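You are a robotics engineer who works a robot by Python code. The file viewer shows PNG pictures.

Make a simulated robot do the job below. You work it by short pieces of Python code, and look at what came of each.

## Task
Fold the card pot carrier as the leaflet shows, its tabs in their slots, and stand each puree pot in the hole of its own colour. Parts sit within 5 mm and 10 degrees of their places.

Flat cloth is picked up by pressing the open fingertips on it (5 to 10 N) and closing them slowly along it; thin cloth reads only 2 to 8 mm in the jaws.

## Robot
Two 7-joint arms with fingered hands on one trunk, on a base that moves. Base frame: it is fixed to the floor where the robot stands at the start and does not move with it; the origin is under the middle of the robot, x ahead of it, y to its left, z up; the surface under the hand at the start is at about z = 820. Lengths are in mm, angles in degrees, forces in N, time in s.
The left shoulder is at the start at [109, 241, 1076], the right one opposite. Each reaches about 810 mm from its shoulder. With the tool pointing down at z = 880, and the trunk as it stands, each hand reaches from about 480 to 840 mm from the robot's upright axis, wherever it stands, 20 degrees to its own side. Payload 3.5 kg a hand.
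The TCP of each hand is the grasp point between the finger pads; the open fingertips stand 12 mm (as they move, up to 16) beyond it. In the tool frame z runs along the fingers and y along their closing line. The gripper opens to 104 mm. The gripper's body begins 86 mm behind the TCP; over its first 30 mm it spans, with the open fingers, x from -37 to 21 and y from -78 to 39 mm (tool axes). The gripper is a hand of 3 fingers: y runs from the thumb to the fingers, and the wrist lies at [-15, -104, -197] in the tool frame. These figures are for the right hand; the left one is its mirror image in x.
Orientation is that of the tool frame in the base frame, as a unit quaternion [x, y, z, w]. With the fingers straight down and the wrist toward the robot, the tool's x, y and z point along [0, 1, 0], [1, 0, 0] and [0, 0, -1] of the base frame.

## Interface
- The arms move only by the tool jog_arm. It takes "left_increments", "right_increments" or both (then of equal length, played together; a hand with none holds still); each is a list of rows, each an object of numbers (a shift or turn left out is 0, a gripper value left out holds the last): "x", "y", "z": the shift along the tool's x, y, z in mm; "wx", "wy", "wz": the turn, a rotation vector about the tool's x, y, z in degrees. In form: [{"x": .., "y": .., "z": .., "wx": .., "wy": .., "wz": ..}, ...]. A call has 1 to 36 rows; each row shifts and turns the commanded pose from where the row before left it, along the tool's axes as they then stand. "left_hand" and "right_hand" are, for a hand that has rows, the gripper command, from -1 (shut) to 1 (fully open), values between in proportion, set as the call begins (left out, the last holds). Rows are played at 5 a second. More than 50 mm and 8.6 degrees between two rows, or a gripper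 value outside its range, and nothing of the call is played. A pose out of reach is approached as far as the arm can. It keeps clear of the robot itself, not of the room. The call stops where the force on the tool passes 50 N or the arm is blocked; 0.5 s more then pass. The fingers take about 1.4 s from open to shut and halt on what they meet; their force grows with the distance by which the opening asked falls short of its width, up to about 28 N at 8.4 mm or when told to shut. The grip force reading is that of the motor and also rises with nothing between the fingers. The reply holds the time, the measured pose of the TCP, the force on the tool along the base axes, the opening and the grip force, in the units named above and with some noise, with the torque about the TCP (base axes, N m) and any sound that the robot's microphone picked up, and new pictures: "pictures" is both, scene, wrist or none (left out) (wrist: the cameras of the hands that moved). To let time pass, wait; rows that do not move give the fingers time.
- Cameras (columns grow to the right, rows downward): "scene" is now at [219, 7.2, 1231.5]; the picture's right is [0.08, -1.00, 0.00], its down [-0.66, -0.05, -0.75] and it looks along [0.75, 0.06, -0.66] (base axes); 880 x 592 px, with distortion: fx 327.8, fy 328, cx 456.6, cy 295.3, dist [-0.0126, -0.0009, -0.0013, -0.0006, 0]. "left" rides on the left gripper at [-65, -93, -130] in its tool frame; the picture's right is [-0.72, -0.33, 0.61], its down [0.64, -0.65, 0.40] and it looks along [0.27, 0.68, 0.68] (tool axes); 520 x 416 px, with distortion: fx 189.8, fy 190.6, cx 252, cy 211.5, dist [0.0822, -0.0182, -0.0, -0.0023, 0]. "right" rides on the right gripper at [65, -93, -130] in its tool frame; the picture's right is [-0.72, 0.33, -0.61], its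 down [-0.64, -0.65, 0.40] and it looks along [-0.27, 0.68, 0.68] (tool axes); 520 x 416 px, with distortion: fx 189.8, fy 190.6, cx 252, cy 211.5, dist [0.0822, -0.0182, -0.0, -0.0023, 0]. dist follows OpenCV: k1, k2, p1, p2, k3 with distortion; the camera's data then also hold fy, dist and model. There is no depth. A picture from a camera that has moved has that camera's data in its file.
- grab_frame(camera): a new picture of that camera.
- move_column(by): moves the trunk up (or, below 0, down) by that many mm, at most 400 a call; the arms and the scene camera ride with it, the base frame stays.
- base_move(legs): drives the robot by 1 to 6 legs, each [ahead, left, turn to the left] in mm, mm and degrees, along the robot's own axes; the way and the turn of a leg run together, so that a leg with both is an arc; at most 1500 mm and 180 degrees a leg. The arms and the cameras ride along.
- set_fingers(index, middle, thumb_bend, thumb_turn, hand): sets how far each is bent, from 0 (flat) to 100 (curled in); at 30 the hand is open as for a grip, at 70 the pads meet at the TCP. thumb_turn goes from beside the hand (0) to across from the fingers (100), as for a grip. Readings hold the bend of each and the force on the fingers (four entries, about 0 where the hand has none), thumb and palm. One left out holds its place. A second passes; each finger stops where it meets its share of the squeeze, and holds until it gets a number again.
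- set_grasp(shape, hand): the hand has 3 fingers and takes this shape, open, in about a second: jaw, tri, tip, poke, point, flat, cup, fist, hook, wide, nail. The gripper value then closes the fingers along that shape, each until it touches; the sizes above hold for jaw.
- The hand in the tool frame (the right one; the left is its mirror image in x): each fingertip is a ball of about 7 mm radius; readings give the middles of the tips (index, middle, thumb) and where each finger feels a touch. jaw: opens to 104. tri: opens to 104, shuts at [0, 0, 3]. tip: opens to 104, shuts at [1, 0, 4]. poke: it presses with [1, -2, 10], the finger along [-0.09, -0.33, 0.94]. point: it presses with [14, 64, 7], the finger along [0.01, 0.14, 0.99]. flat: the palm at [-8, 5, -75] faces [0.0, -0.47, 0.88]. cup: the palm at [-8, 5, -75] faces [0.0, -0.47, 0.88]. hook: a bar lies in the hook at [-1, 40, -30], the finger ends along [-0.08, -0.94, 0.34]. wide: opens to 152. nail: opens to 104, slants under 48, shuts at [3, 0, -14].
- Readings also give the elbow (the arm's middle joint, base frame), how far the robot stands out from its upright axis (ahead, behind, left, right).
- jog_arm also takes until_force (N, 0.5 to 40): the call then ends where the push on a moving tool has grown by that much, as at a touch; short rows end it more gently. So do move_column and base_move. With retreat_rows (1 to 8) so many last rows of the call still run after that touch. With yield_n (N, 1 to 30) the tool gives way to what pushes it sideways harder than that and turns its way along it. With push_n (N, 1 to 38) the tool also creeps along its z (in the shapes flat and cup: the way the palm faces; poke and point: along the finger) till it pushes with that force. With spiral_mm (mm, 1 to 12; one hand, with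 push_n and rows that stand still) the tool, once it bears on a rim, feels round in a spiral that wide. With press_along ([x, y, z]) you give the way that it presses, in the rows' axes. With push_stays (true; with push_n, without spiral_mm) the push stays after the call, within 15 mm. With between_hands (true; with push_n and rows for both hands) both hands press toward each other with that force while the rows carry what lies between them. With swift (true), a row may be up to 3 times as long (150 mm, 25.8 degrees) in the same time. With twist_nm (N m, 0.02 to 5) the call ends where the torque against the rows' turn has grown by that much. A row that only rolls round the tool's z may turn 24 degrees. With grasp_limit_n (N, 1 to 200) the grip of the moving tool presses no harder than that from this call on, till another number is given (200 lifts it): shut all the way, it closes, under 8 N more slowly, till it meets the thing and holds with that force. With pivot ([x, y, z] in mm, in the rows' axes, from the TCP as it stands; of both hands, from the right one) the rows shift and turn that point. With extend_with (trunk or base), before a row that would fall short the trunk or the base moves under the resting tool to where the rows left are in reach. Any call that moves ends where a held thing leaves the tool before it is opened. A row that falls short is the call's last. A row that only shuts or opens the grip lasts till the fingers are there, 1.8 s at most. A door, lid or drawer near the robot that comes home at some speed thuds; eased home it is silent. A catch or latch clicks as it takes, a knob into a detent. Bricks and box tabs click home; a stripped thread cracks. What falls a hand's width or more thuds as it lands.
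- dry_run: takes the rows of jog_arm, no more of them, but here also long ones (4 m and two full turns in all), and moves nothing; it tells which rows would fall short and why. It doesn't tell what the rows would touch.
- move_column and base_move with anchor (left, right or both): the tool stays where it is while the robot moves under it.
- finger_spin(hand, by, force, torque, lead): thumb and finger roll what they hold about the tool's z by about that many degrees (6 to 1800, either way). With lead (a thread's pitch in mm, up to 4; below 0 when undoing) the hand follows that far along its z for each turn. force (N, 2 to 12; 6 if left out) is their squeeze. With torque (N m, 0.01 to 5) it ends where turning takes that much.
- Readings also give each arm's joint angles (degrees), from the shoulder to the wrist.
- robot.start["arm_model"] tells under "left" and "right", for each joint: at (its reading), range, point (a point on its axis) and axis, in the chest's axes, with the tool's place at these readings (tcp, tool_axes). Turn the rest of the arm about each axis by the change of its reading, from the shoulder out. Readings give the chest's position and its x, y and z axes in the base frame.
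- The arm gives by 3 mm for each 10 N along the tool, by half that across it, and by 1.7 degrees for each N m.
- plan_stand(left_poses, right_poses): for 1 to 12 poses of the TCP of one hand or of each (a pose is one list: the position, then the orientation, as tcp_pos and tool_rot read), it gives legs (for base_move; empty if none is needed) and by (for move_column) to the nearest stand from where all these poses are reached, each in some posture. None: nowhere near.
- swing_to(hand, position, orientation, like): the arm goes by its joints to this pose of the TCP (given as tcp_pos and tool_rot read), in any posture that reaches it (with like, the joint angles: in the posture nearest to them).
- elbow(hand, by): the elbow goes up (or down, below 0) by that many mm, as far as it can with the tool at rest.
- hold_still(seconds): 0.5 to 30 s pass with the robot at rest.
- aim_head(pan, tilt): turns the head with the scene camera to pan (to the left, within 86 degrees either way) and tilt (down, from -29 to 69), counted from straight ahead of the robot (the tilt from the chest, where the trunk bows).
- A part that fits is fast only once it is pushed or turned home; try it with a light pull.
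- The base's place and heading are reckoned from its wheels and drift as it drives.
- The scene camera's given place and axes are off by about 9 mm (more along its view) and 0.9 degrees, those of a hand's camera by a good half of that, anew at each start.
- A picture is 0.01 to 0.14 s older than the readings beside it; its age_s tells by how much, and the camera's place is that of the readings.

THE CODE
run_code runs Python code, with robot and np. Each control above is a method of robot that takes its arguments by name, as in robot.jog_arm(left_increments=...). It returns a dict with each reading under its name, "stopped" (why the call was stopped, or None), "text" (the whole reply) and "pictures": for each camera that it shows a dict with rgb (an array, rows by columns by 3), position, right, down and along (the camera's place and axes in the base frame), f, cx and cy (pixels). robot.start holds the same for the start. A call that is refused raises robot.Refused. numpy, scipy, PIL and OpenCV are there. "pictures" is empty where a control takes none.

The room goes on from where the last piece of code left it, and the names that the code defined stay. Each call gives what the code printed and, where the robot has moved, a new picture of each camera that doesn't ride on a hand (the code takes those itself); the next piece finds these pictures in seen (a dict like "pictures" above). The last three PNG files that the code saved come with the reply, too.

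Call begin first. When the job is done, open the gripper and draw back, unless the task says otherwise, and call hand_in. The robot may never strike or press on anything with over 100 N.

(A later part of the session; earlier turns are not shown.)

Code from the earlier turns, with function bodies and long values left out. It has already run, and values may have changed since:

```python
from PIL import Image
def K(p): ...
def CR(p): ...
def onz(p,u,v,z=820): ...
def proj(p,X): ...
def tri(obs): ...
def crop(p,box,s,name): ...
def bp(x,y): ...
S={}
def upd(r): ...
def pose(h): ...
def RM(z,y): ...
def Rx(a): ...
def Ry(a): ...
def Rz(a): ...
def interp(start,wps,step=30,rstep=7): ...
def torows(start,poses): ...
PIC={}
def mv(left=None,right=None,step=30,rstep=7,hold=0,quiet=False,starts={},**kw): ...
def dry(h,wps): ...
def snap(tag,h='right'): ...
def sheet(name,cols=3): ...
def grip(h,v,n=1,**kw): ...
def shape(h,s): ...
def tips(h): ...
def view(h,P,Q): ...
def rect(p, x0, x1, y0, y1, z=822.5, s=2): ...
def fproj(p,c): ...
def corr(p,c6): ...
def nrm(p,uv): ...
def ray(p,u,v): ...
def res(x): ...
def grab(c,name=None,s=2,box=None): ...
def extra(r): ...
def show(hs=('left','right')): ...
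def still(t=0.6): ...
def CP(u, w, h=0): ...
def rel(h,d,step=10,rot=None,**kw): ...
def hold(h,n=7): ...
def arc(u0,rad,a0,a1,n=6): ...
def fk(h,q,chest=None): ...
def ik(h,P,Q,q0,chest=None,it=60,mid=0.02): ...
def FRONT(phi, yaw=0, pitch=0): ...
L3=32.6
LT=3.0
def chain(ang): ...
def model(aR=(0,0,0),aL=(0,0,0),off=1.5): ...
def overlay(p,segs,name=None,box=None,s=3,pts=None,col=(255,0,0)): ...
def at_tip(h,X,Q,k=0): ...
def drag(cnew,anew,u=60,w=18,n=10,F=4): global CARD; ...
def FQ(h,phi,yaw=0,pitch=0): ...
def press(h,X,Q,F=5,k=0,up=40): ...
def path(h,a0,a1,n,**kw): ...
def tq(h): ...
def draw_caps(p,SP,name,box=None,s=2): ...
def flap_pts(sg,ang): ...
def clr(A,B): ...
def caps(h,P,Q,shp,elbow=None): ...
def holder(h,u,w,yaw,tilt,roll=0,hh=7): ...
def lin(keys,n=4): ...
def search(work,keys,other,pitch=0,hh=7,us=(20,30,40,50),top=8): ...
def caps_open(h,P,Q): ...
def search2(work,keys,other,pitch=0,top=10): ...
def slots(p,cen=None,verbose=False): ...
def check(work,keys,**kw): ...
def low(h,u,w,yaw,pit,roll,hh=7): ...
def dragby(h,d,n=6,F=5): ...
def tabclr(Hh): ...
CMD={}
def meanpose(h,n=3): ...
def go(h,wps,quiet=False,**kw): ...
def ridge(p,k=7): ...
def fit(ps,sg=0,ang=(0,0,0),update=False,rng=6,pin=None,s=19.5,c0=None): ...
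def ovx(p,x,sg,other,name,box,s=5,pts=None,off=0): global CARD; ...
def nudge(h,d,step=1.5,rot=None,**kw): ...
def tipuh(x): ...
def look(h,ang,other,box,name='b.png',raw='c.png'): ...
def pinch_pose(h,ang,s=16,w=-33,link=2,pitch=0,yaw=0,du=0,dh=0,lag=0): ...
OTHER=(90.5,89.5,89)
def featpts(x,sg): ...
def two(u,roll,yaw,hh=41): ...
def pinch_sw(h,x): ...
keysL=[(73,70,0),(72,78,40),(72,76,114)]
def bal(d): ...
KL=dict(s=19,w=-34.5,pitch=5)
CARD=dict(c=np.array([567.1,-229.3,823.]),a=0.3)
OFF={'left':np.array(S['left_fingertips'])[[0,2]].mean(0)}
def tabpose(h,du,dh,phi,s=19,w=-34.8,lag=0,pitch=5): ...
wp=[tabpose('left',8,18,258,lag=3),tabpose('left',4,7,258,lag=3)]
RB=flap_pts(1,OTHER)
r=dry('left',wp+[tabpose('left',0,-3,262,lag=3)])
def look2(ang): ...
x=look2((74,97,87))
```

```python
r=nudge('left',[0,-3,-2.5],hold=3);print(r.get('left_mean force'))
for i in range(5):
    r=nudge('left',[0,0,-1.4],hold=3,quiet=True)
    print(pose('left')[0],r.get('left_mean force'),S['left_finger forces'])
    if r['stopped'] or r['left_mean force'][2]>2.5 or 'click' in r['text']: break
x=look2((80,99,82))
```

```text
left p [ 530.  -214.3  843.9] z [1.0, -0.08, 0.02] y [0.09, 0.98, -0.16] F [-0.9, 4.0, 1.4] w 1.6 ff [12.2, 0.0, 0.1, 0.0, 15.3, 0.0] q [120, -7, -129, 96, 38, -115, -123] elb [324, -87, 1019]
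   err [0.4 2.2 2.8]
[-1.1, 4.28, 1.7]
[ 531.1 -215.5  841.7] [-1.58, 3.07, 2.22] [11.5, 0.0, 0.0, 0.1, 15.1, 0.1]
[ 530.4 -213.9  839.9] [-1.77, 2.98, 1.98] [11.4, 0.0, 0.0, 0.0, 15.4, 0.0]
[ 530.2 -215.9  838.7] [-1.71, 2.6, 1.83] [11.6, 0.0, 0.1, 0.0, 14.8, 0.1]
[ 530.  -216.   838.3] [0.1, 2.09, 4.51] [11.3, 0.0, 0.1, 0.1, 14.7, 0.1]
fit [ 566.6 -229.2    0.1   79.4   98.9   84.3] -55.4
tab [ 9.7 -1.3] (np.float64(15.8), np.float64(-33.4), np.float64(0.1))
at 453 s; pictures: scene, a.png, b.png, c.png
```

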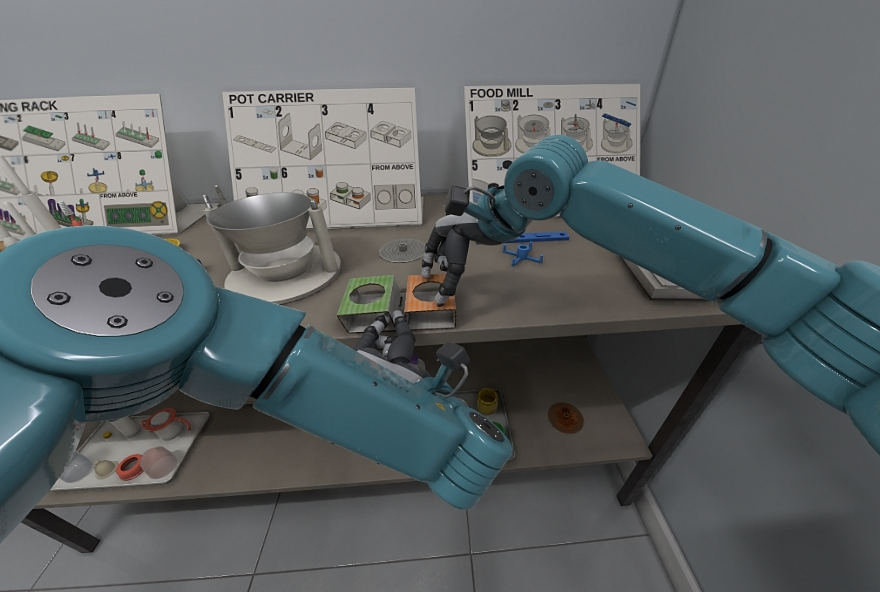

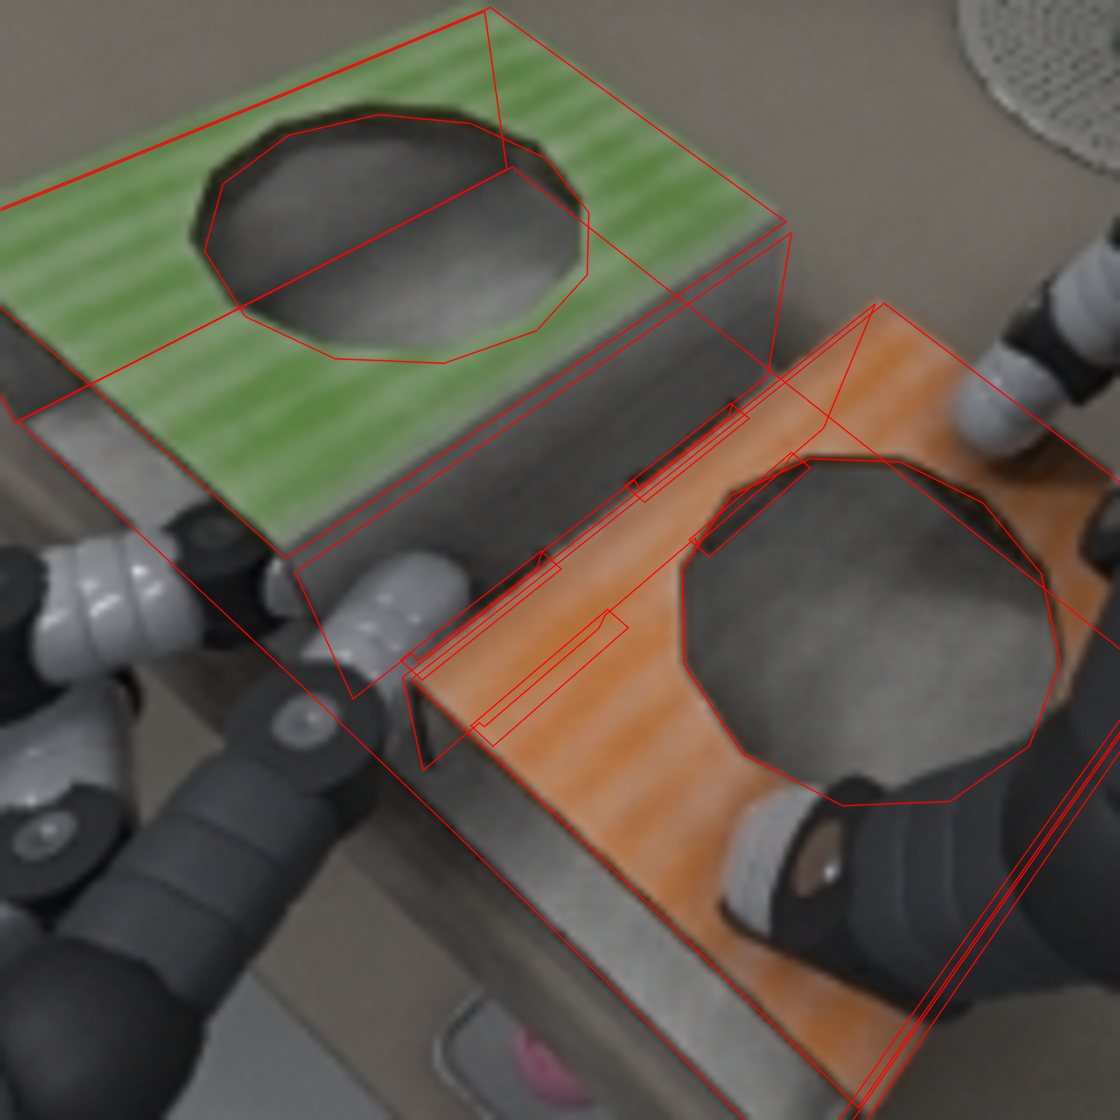

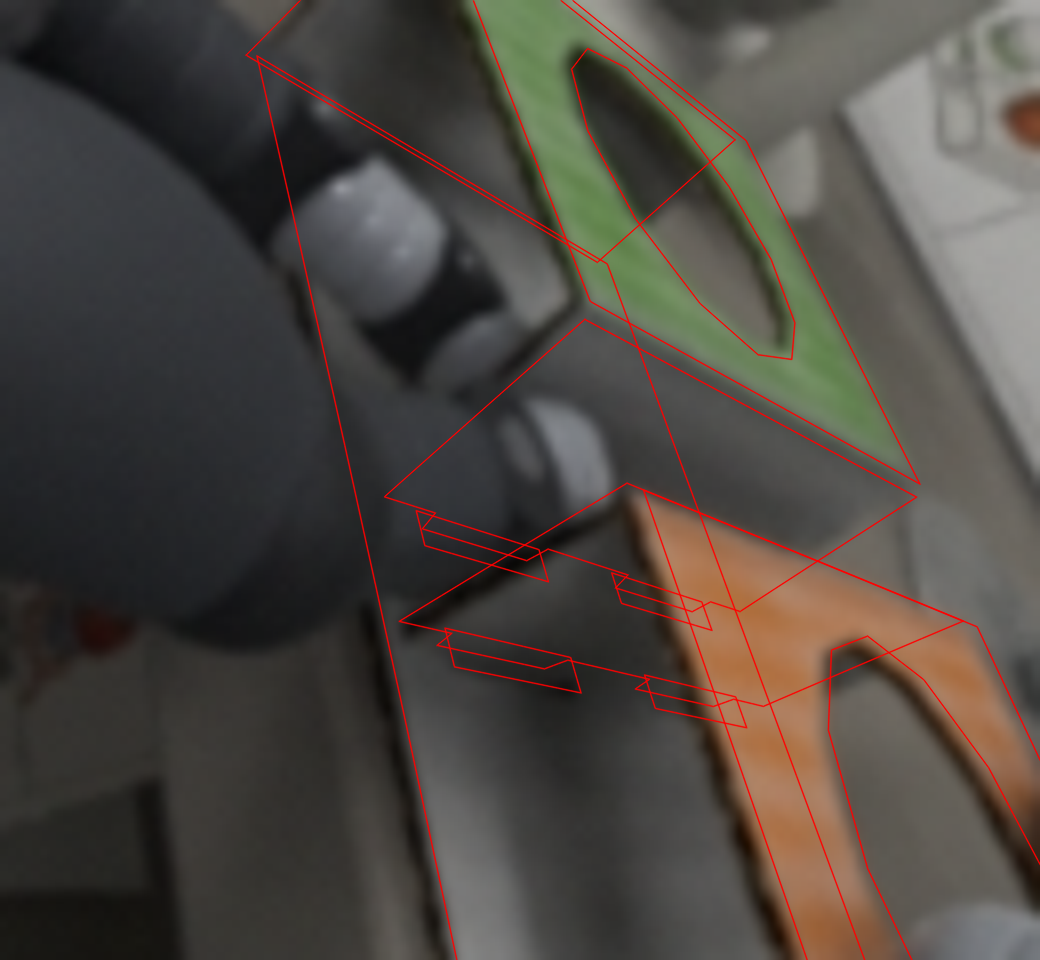

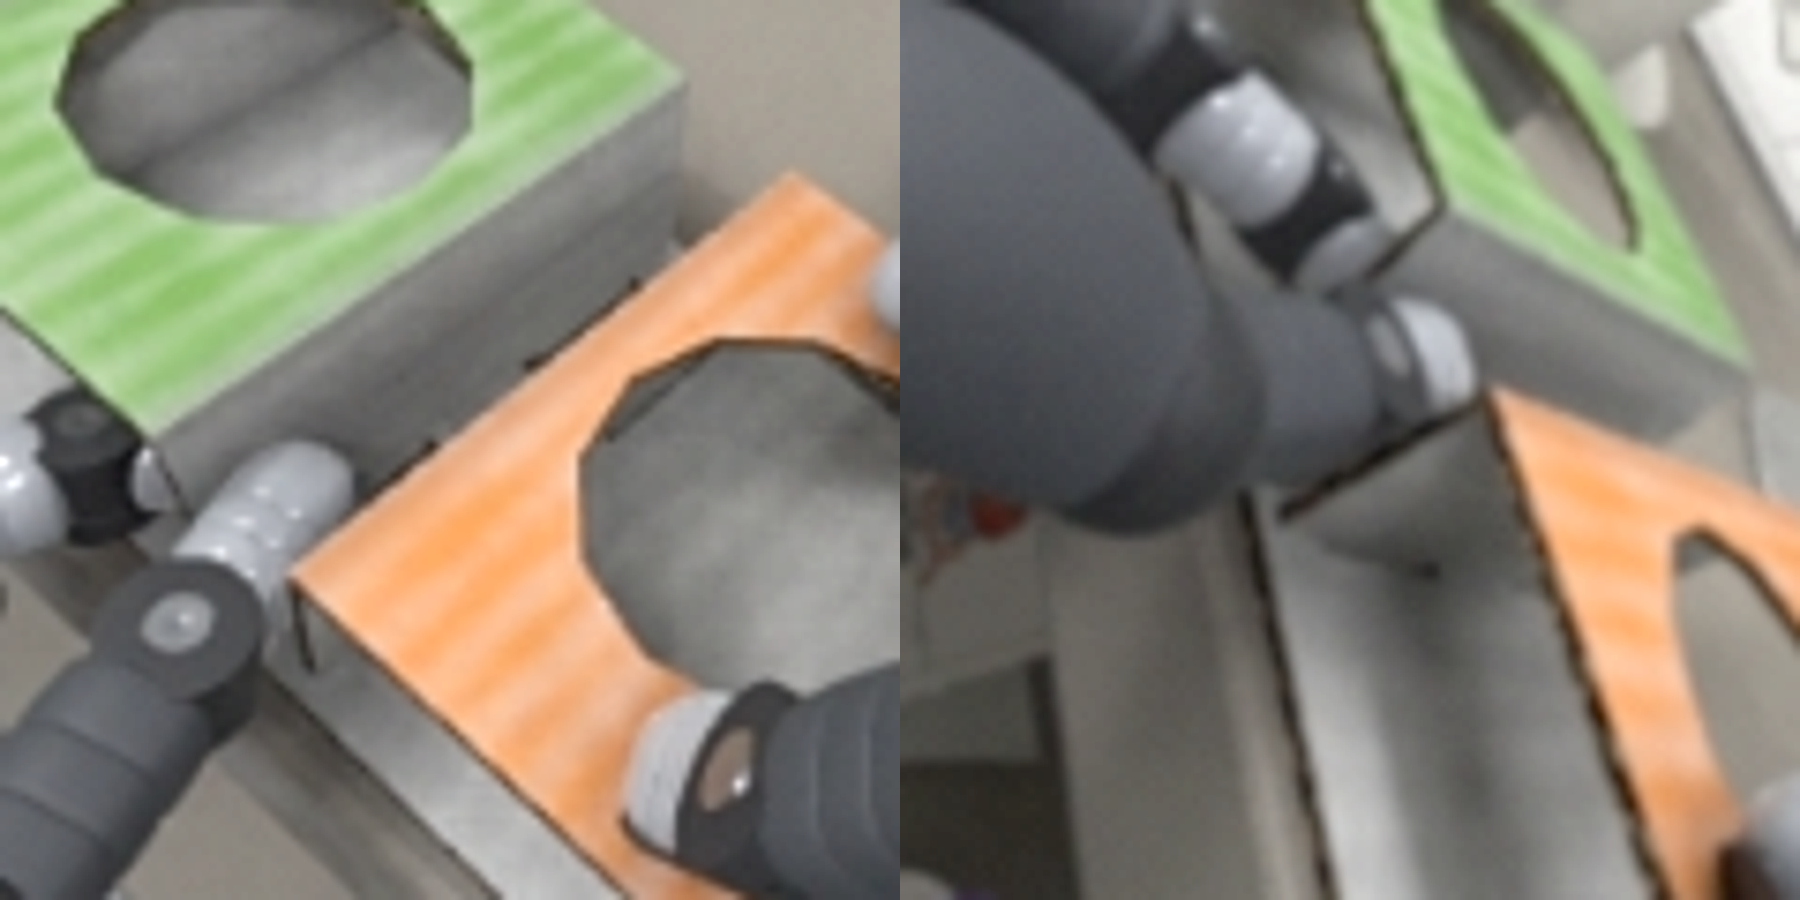

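```python
r=nudge('left',[0,0.5,0.8],hold=3,quiet=True);print(r.get('left_mean force'))
for i in range(4):
    r=nudge('left',[0,0,-0.2],rot=Rx(-2.5),rstep=1.3,hold=3,quiet=True)
    print(pose('left')[0],r.get('left_mean force'),S['left_finger forces'])
    if r['stopped'] or 'click' in r['text']: break
x=look2((76,101,78))
```

```text
[0.24, 0.66, 3.62]
[ 529.8 -216.2  838.4] [-0.11, 1.94, 2.93] [11.1, 0.0, 0.0, 0.1, 14.4, 0.1]
[ 530.1 -216.3  838.4] [-0.93, 1.35, 3.23] [11.2, 0.1, 0.0, 0.0, 13.8, 0.0]
[ 530.8 -214.4  837.7] [0.1, 1.23, 5.02] [10.9, 0.0, 0.0, 0.0, 12.8, 0.0]
[ 531.1 -214.8  837.7] [-1.38, 2.74, 5.01] [11.9, 0.1, 0.1, 0.1, 13.4, 0.1]
fit [ 567.6 -229.    -0.3   76.9  101.    78.2] -54.0
tab [ 7.1 -0.3] (np.float64(17.0), np.float64(-33.7), np.float64(-1.3))
at 460 s; pictures: scene, a.png, b.png, c.png
```

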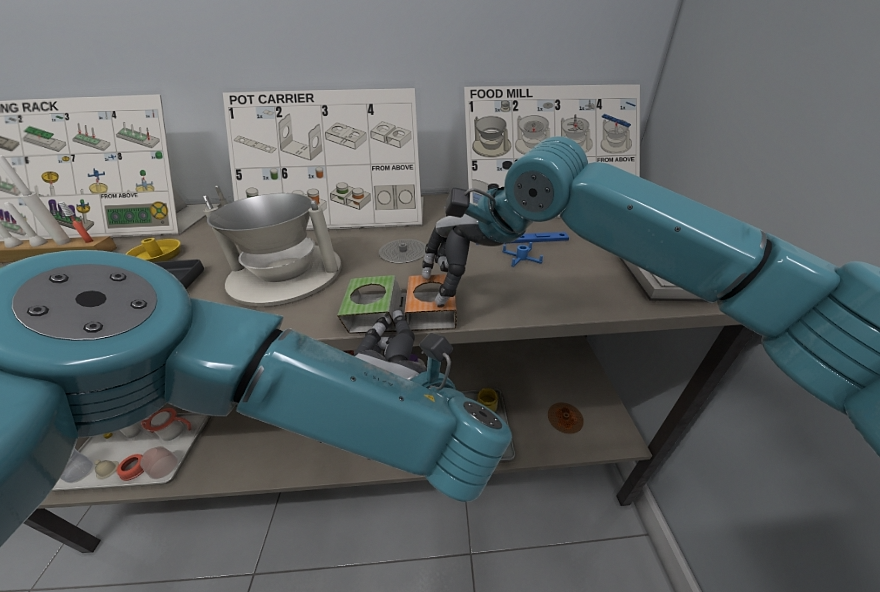

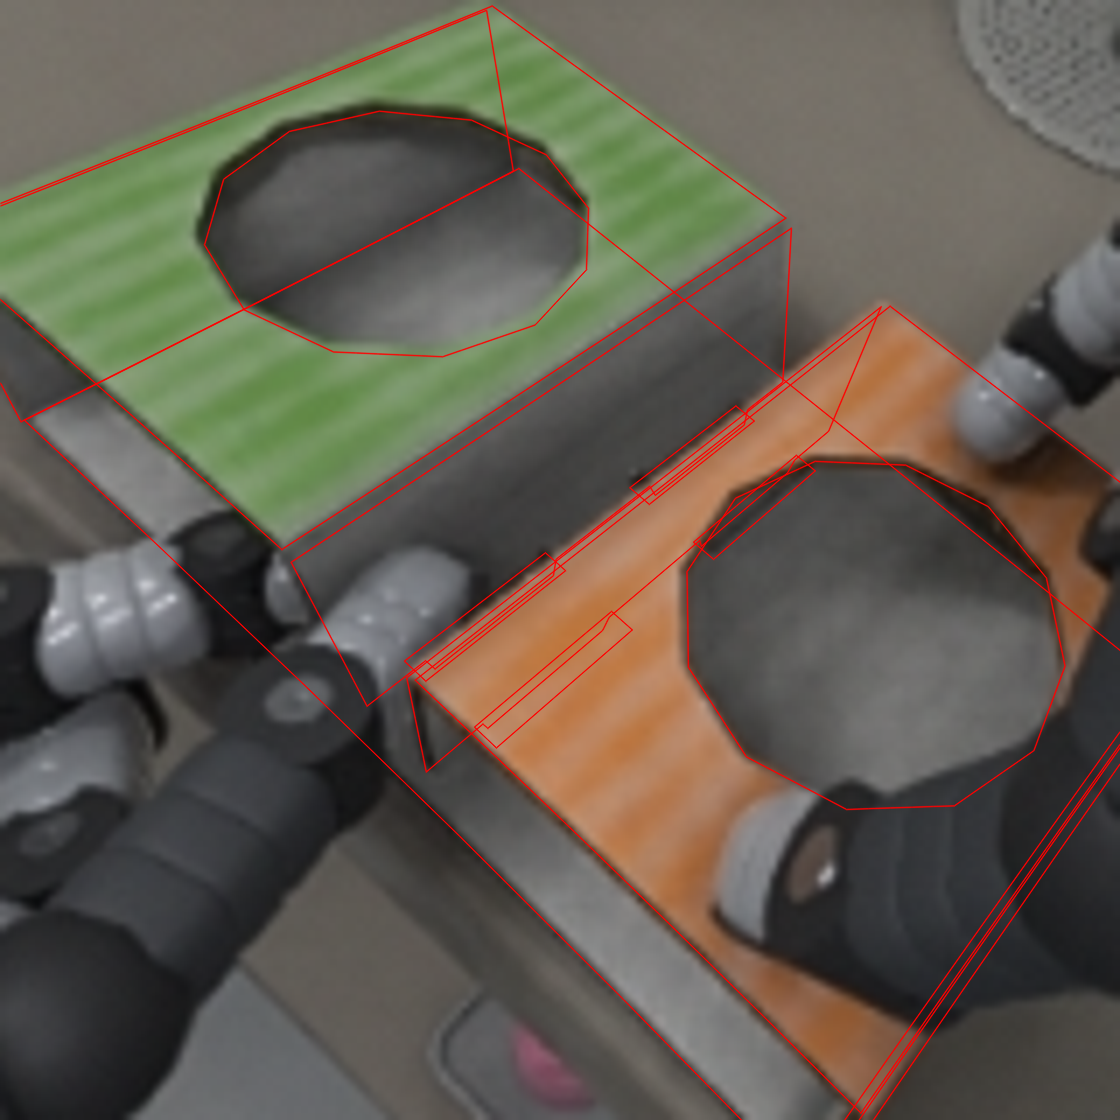

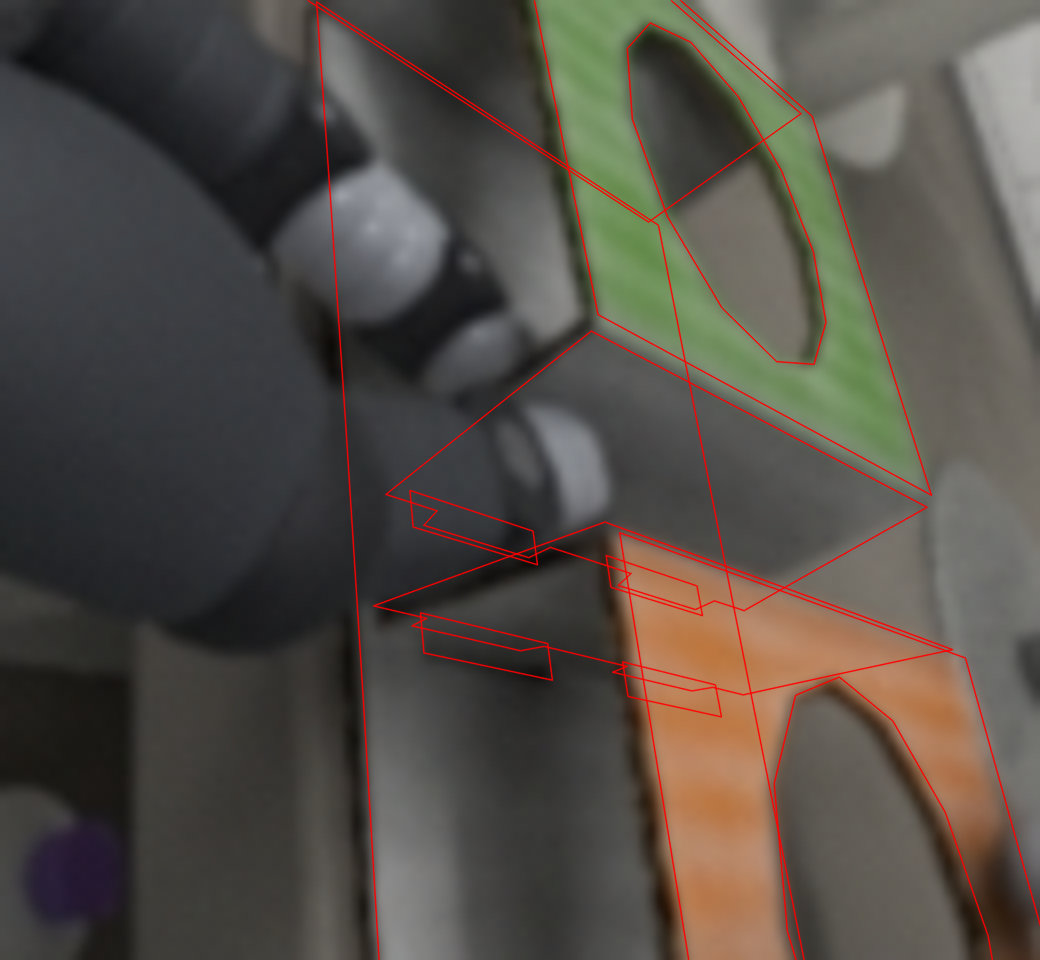

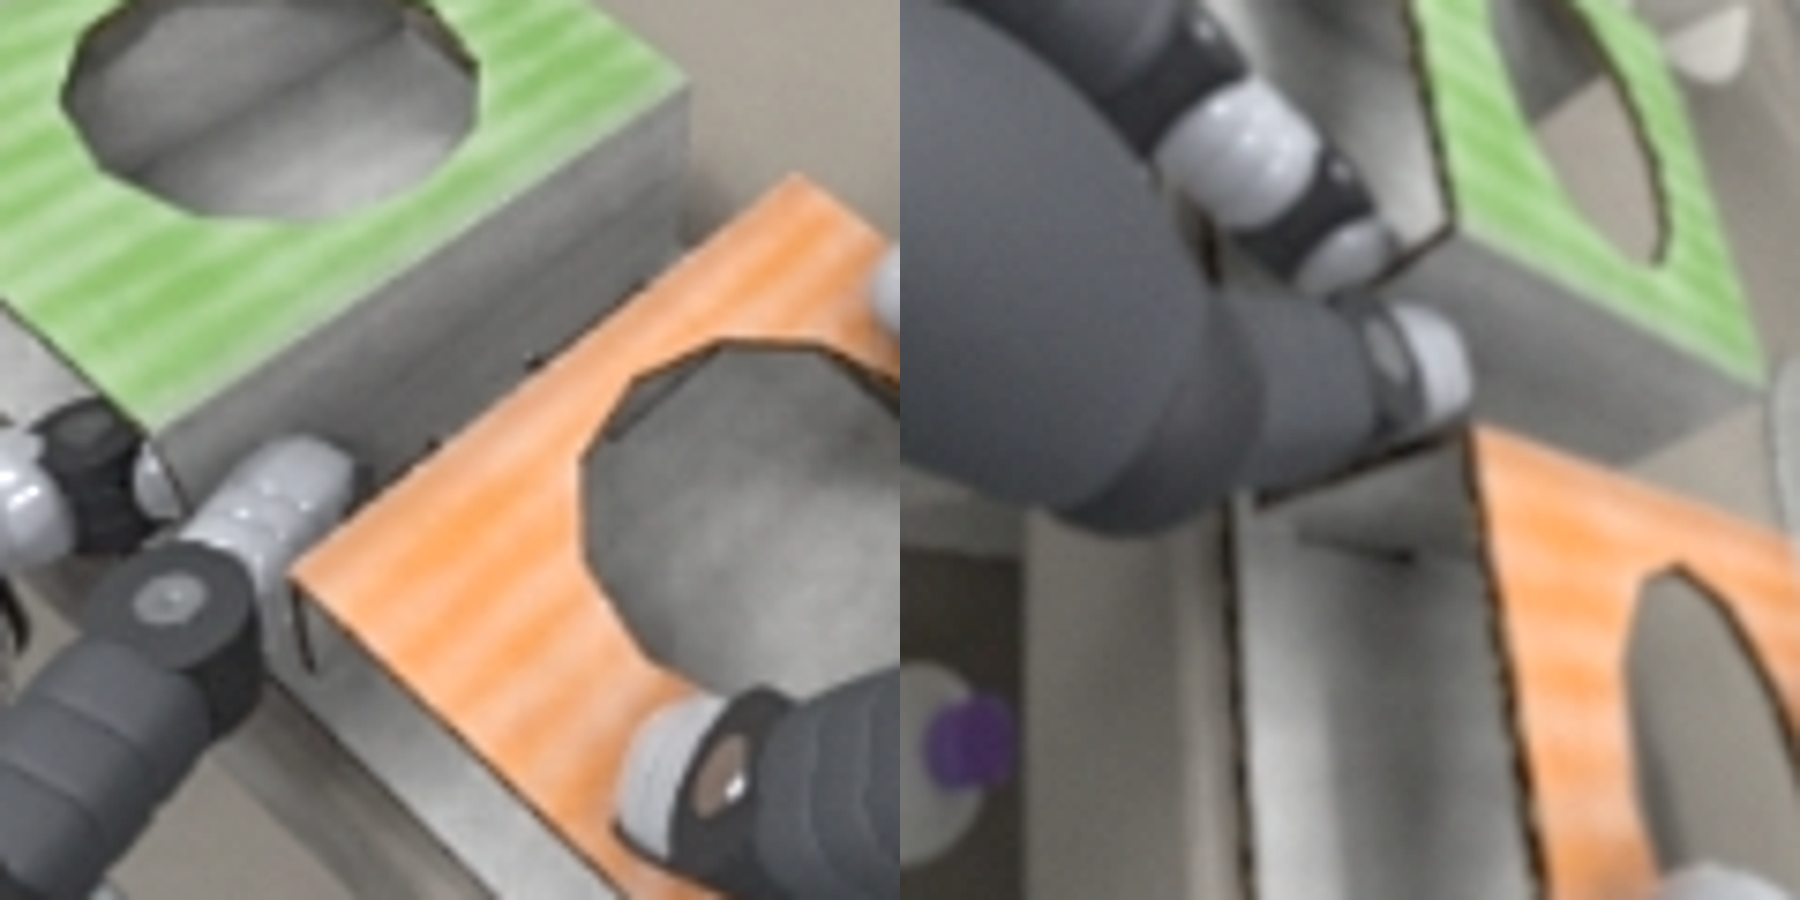

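```python
r=nudge('left',[0,0.5,3.5],hold=3);print(r.get('left_mean force'))
x=look2((77,99,78))
```

```text
left p [ 531.1 -215.5  839.2] z [1.0, -0.08, 0.03] y [0.09, 0.94, -0.33] F [0.7, 0.5, 0.6] w 0.7 ff [10.7, 0.0, 0.0, 0.1, 13.1, 0.0] q [115, -2, -121, 98, 32, -115, -121] elb [328, -64, 1000]
   err [ 1.5 -0.   0.2]
[0.32, 0.25, 0.0]
fit [ 565.5 -230.8   -1.4   74.2  104.    74.7] -41.0
tab [ 6.7 -0.4] (np.float64(15.1), np.float64(-31.9), np.float64(-0.7))
at 461 s; pictures: scene, a.png, b.png, c.png
```

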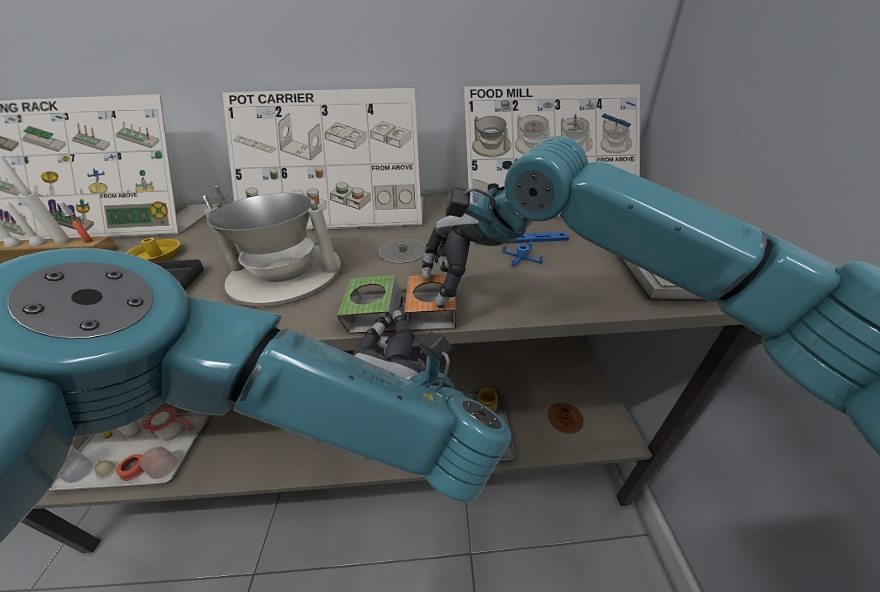

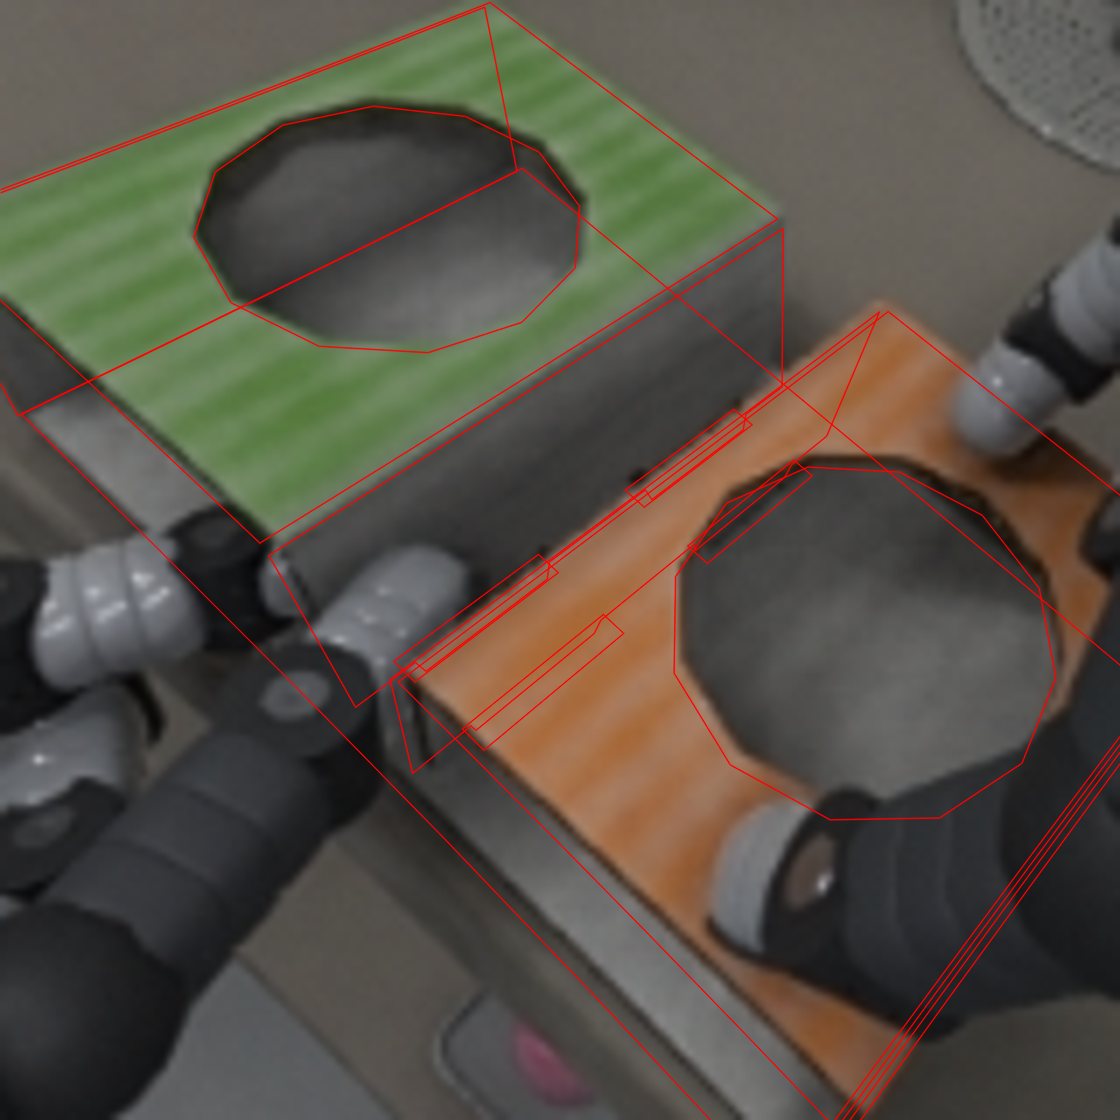

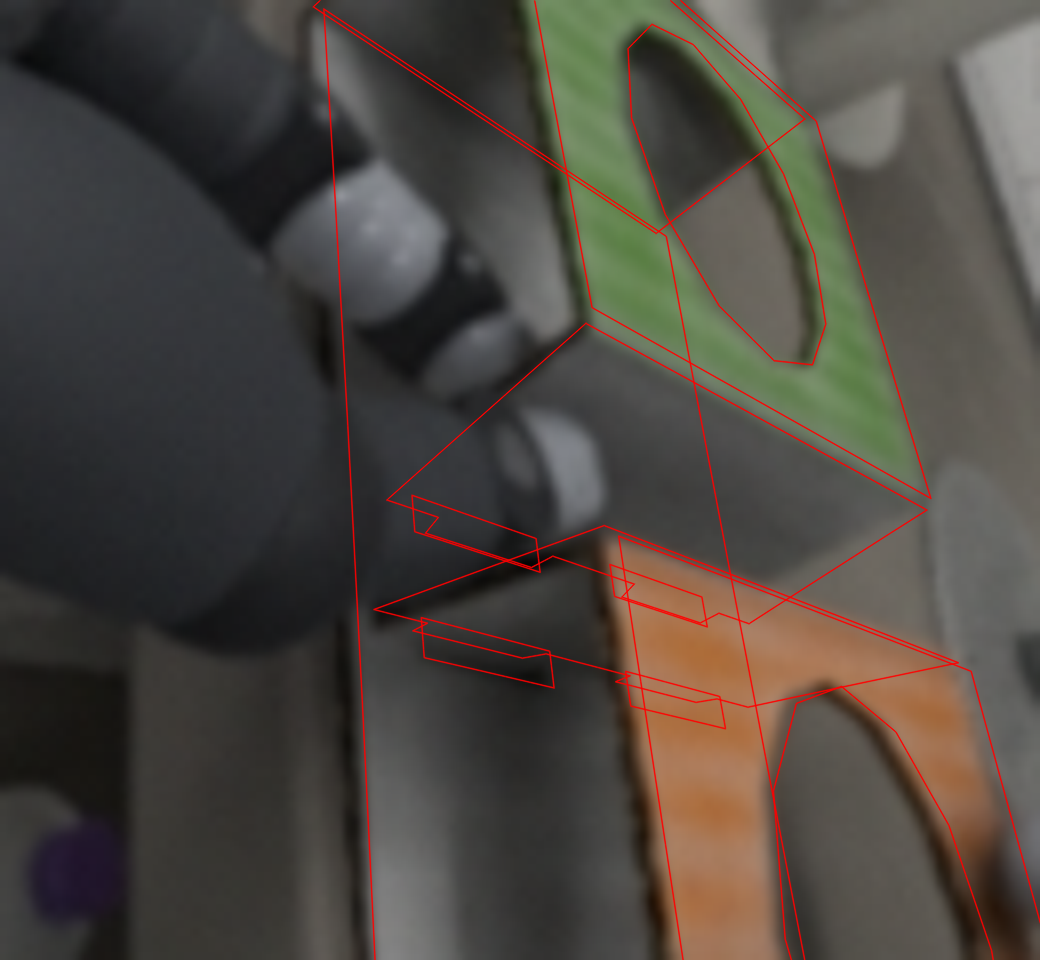

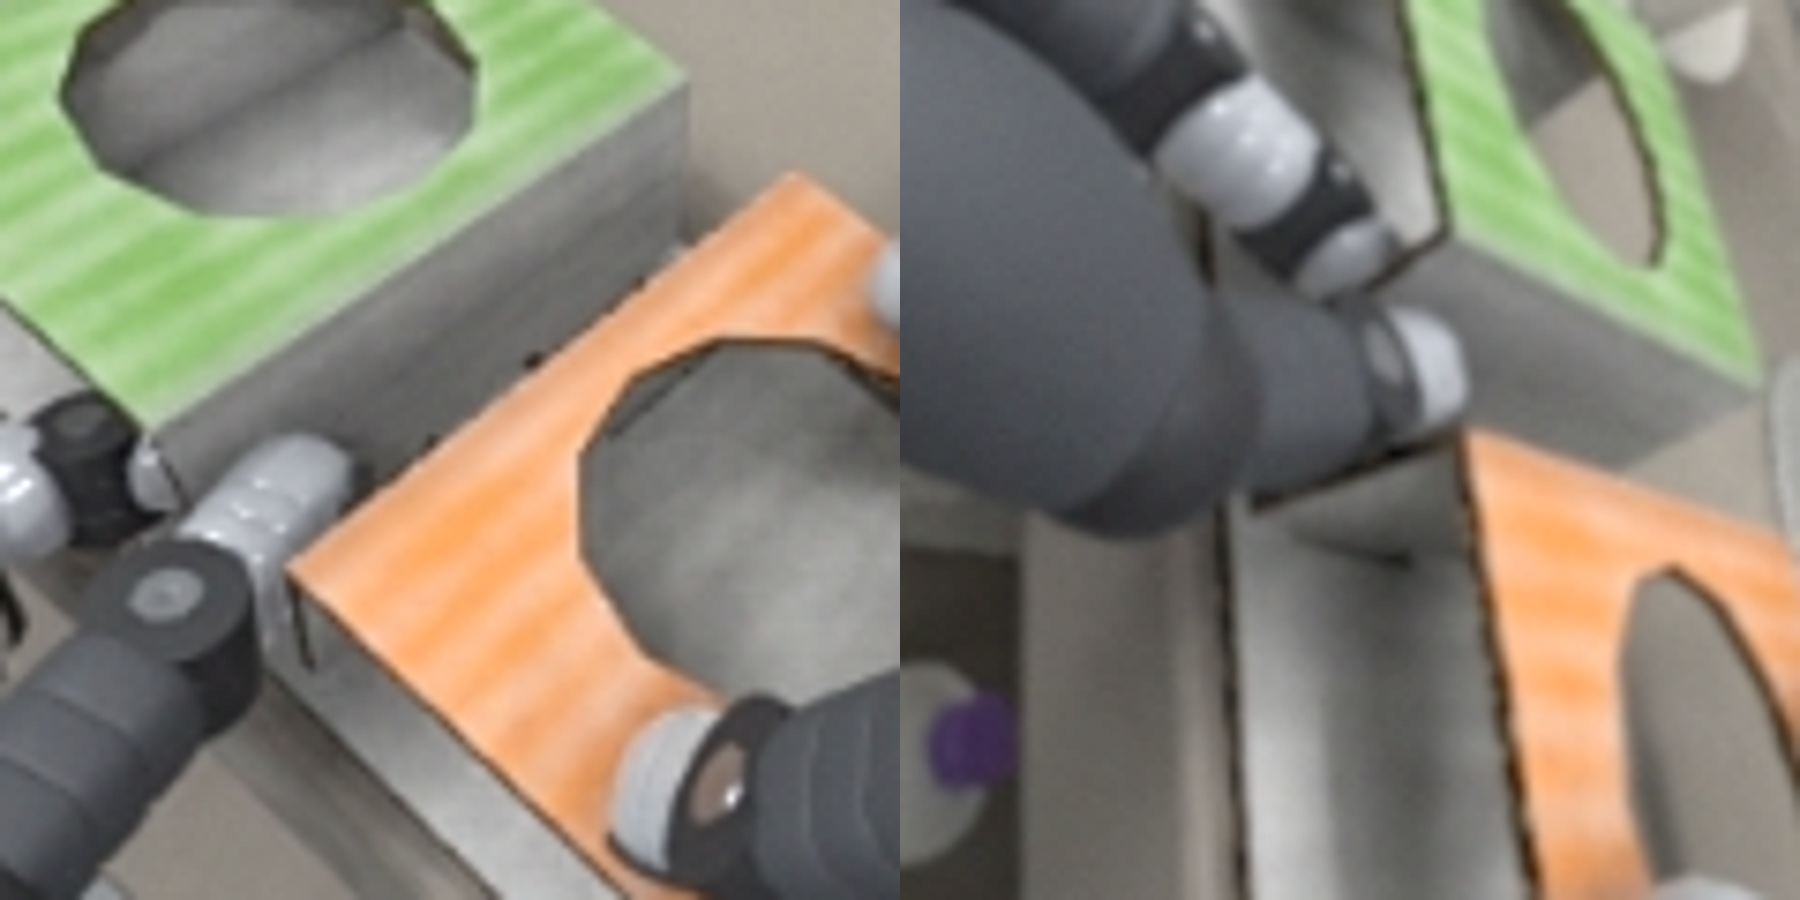

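```python
still(); show(); print(tips('left'),tips('right'),CARD,CMD.get('left'))
p=grab('scene');crop(p,(325,255,475,365),9,'a.png')
```

```text
meanF L [0.86, -0.06, 0.23] R [-0.4, -1.52, 8.05] touch [[-2.0, 0.7, 3.6], None, [-1.3, -4.2, 1.4]] [[-4.6, 39.5, 11.0], None, [-4.4, -41.1, 10.9]]
left p [ 531.1 -215.5  839.3] z [1.0, -0.08, 0.03] y [0.09, 0.94, -0.33] F [-0.3, 0.3, 0.4] w 0.7 ff [10.9, 0.0, 0.0, 0.0, 12.9, 0.0] q [115, -2, -121, 98, 32, -115, -121] elb [328, -64, 1000]
right p [ 567.3 -275.5  867.3] z [-0.12, 0.4, -0.91] y [0.96, 0.29, -0.0] F [-1.1, -2.0, 8.2] w 59.6 ff [2.8, 0.0, 0.0, 0.0, 5.2, 0.1] q [106, 23, -72, 79, 76, -62, 47] elb [316, -601, 970]
[[ 535.7 -210.3  840.8]
 [ 472.  -214.9  830.2]
 [ 532.2 -223.   843.3]] [[ 601.8 -263.2  863.7]
 [ 571.5 -303.3  906.8]
 [ 530.4 -284.5  865.1]] {'c': array([ 567.1, -229.3,  823. ]), 'a': 0.3} (array([ 529.6, -215.5,  839. ]), Rotation.from_matrix(array([[ 0. ,  0.1,  1. ],
                            [-0.3,  0.9, -0.1],
                            [-0.9, -0.3,  0. ]])))
at 462 s; pictures: scene, a.png
```

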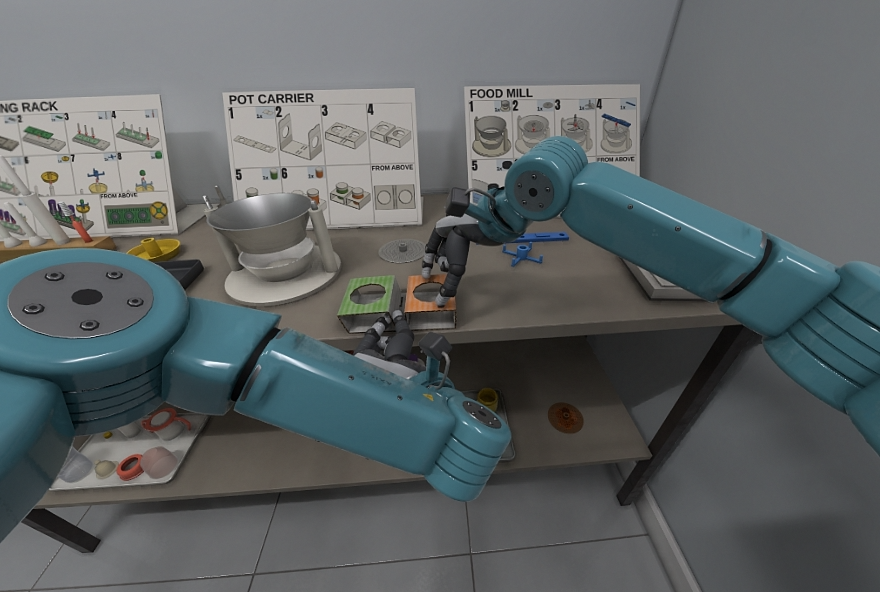

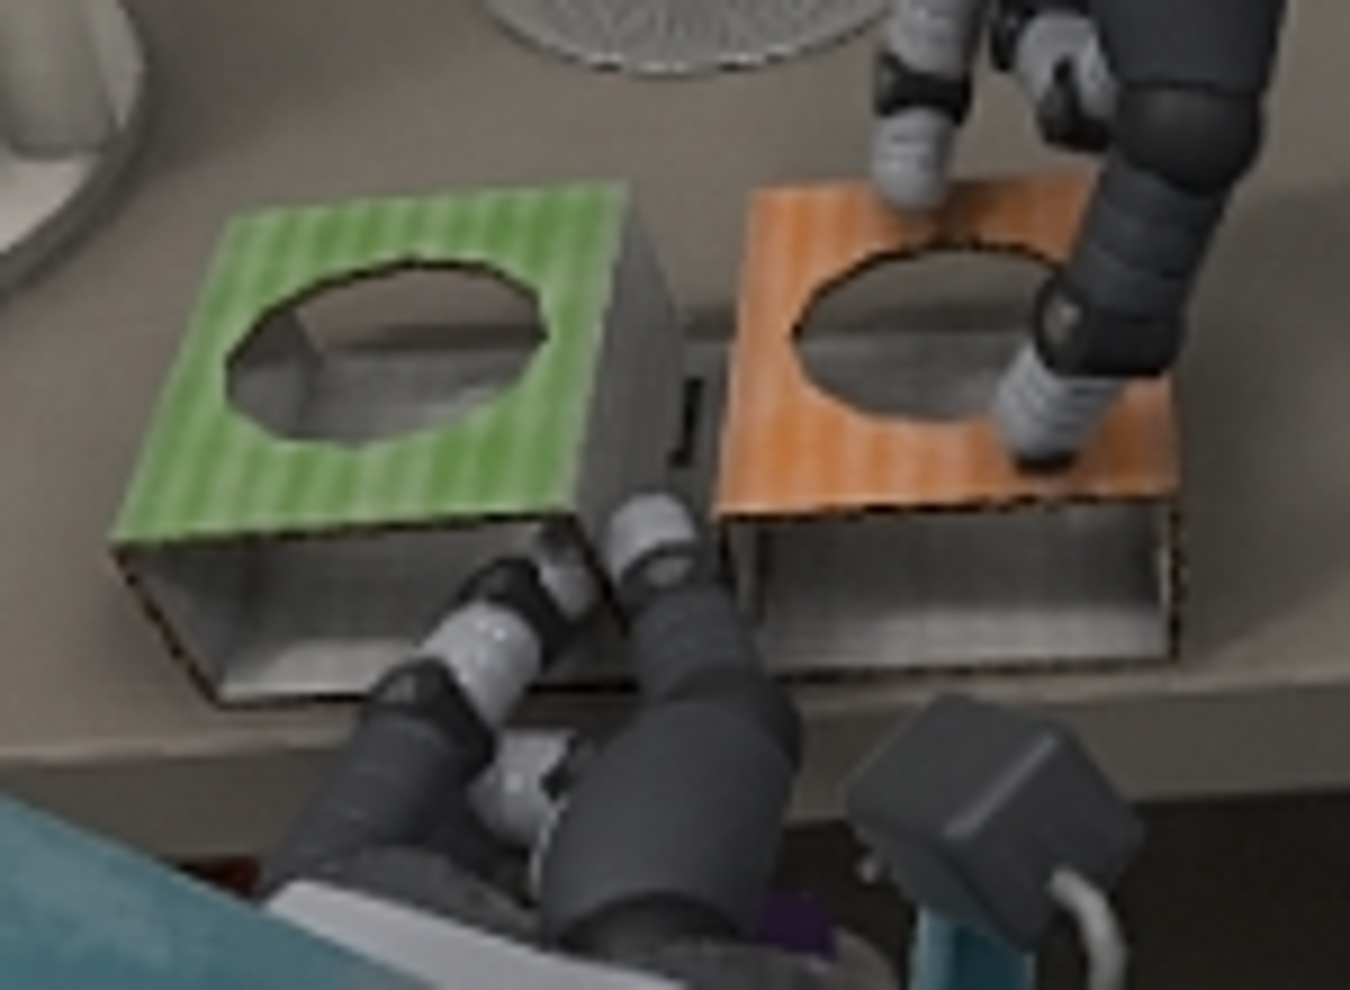

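```python
r=still(); show()
print(CMD)
```

```text
meanF L [0.93, 0.36, 0.04] R [-0.98, -1.95, 8.43] touch [[-2.9, 0.8, 4.5], None, [-1.1, -4.2, 1.4]] [[-5.2, 39.1, 11.0], None, [-4.3, -41.5, 12.5]]
left p [ 531.1 -215.5  839.3] z [1.0, -0.08, 0.03] y [0.09, 0.94, -0.33] F [0.1, -0.1, -0.1] w 0.3 ff [10.3, 0.0, 0.0, 0.0, 11.8, 0.1] q [115, -2, -121, 98, 32, -115, -121] elb [328, -64, 1000]
right p [ 567.4 -275.5  867.9] z [-0.12, 0.4, -0.91] y [0.96, 0.29, 0.0] F [-0.8, -1.9, 9.2] w 63.7 ff [3.6, 0.0, 0.0, 0.1, 5.9, 0.0] q [106, 23, -72, 80, 75, -62, 47] elb [313, -605, 974]
{'right': (array([ 566.9, -277.6,  876.7]), Rotation.from_matrix(array([[-0.3,  1. , -0.1],
                            [ 0.9,  0.3,  0.4],
                            [ 0.4,  0. , -0.9]]))), 'left': (array([ 529.6, -215.5,  839. ]), Rotation.from_matrix(array([[ 0. ,  0.1,  1. ],
                            [-0.3,  0.9, -0.1],
                            [-0.9, -0.3,  0. ]])))}
at 463 s; pictures: scene
```

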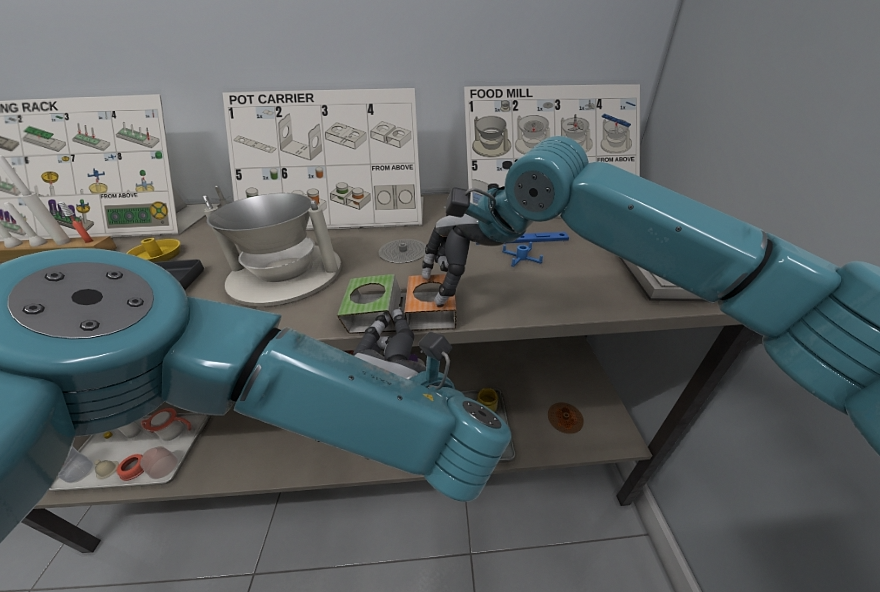

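```python
print(OTHER,CARD)
grab('left','a.png',2); grab('right','b.png',2); grab('scene','c.png',7,(330,255,470,345))
```

```text
(90.5, 89.5, 89) {'c': array([ 567.1, -229.3,  823. ]), 'a': 0.3}
at 463 s; pictures: a.png, b.png, c.png
```

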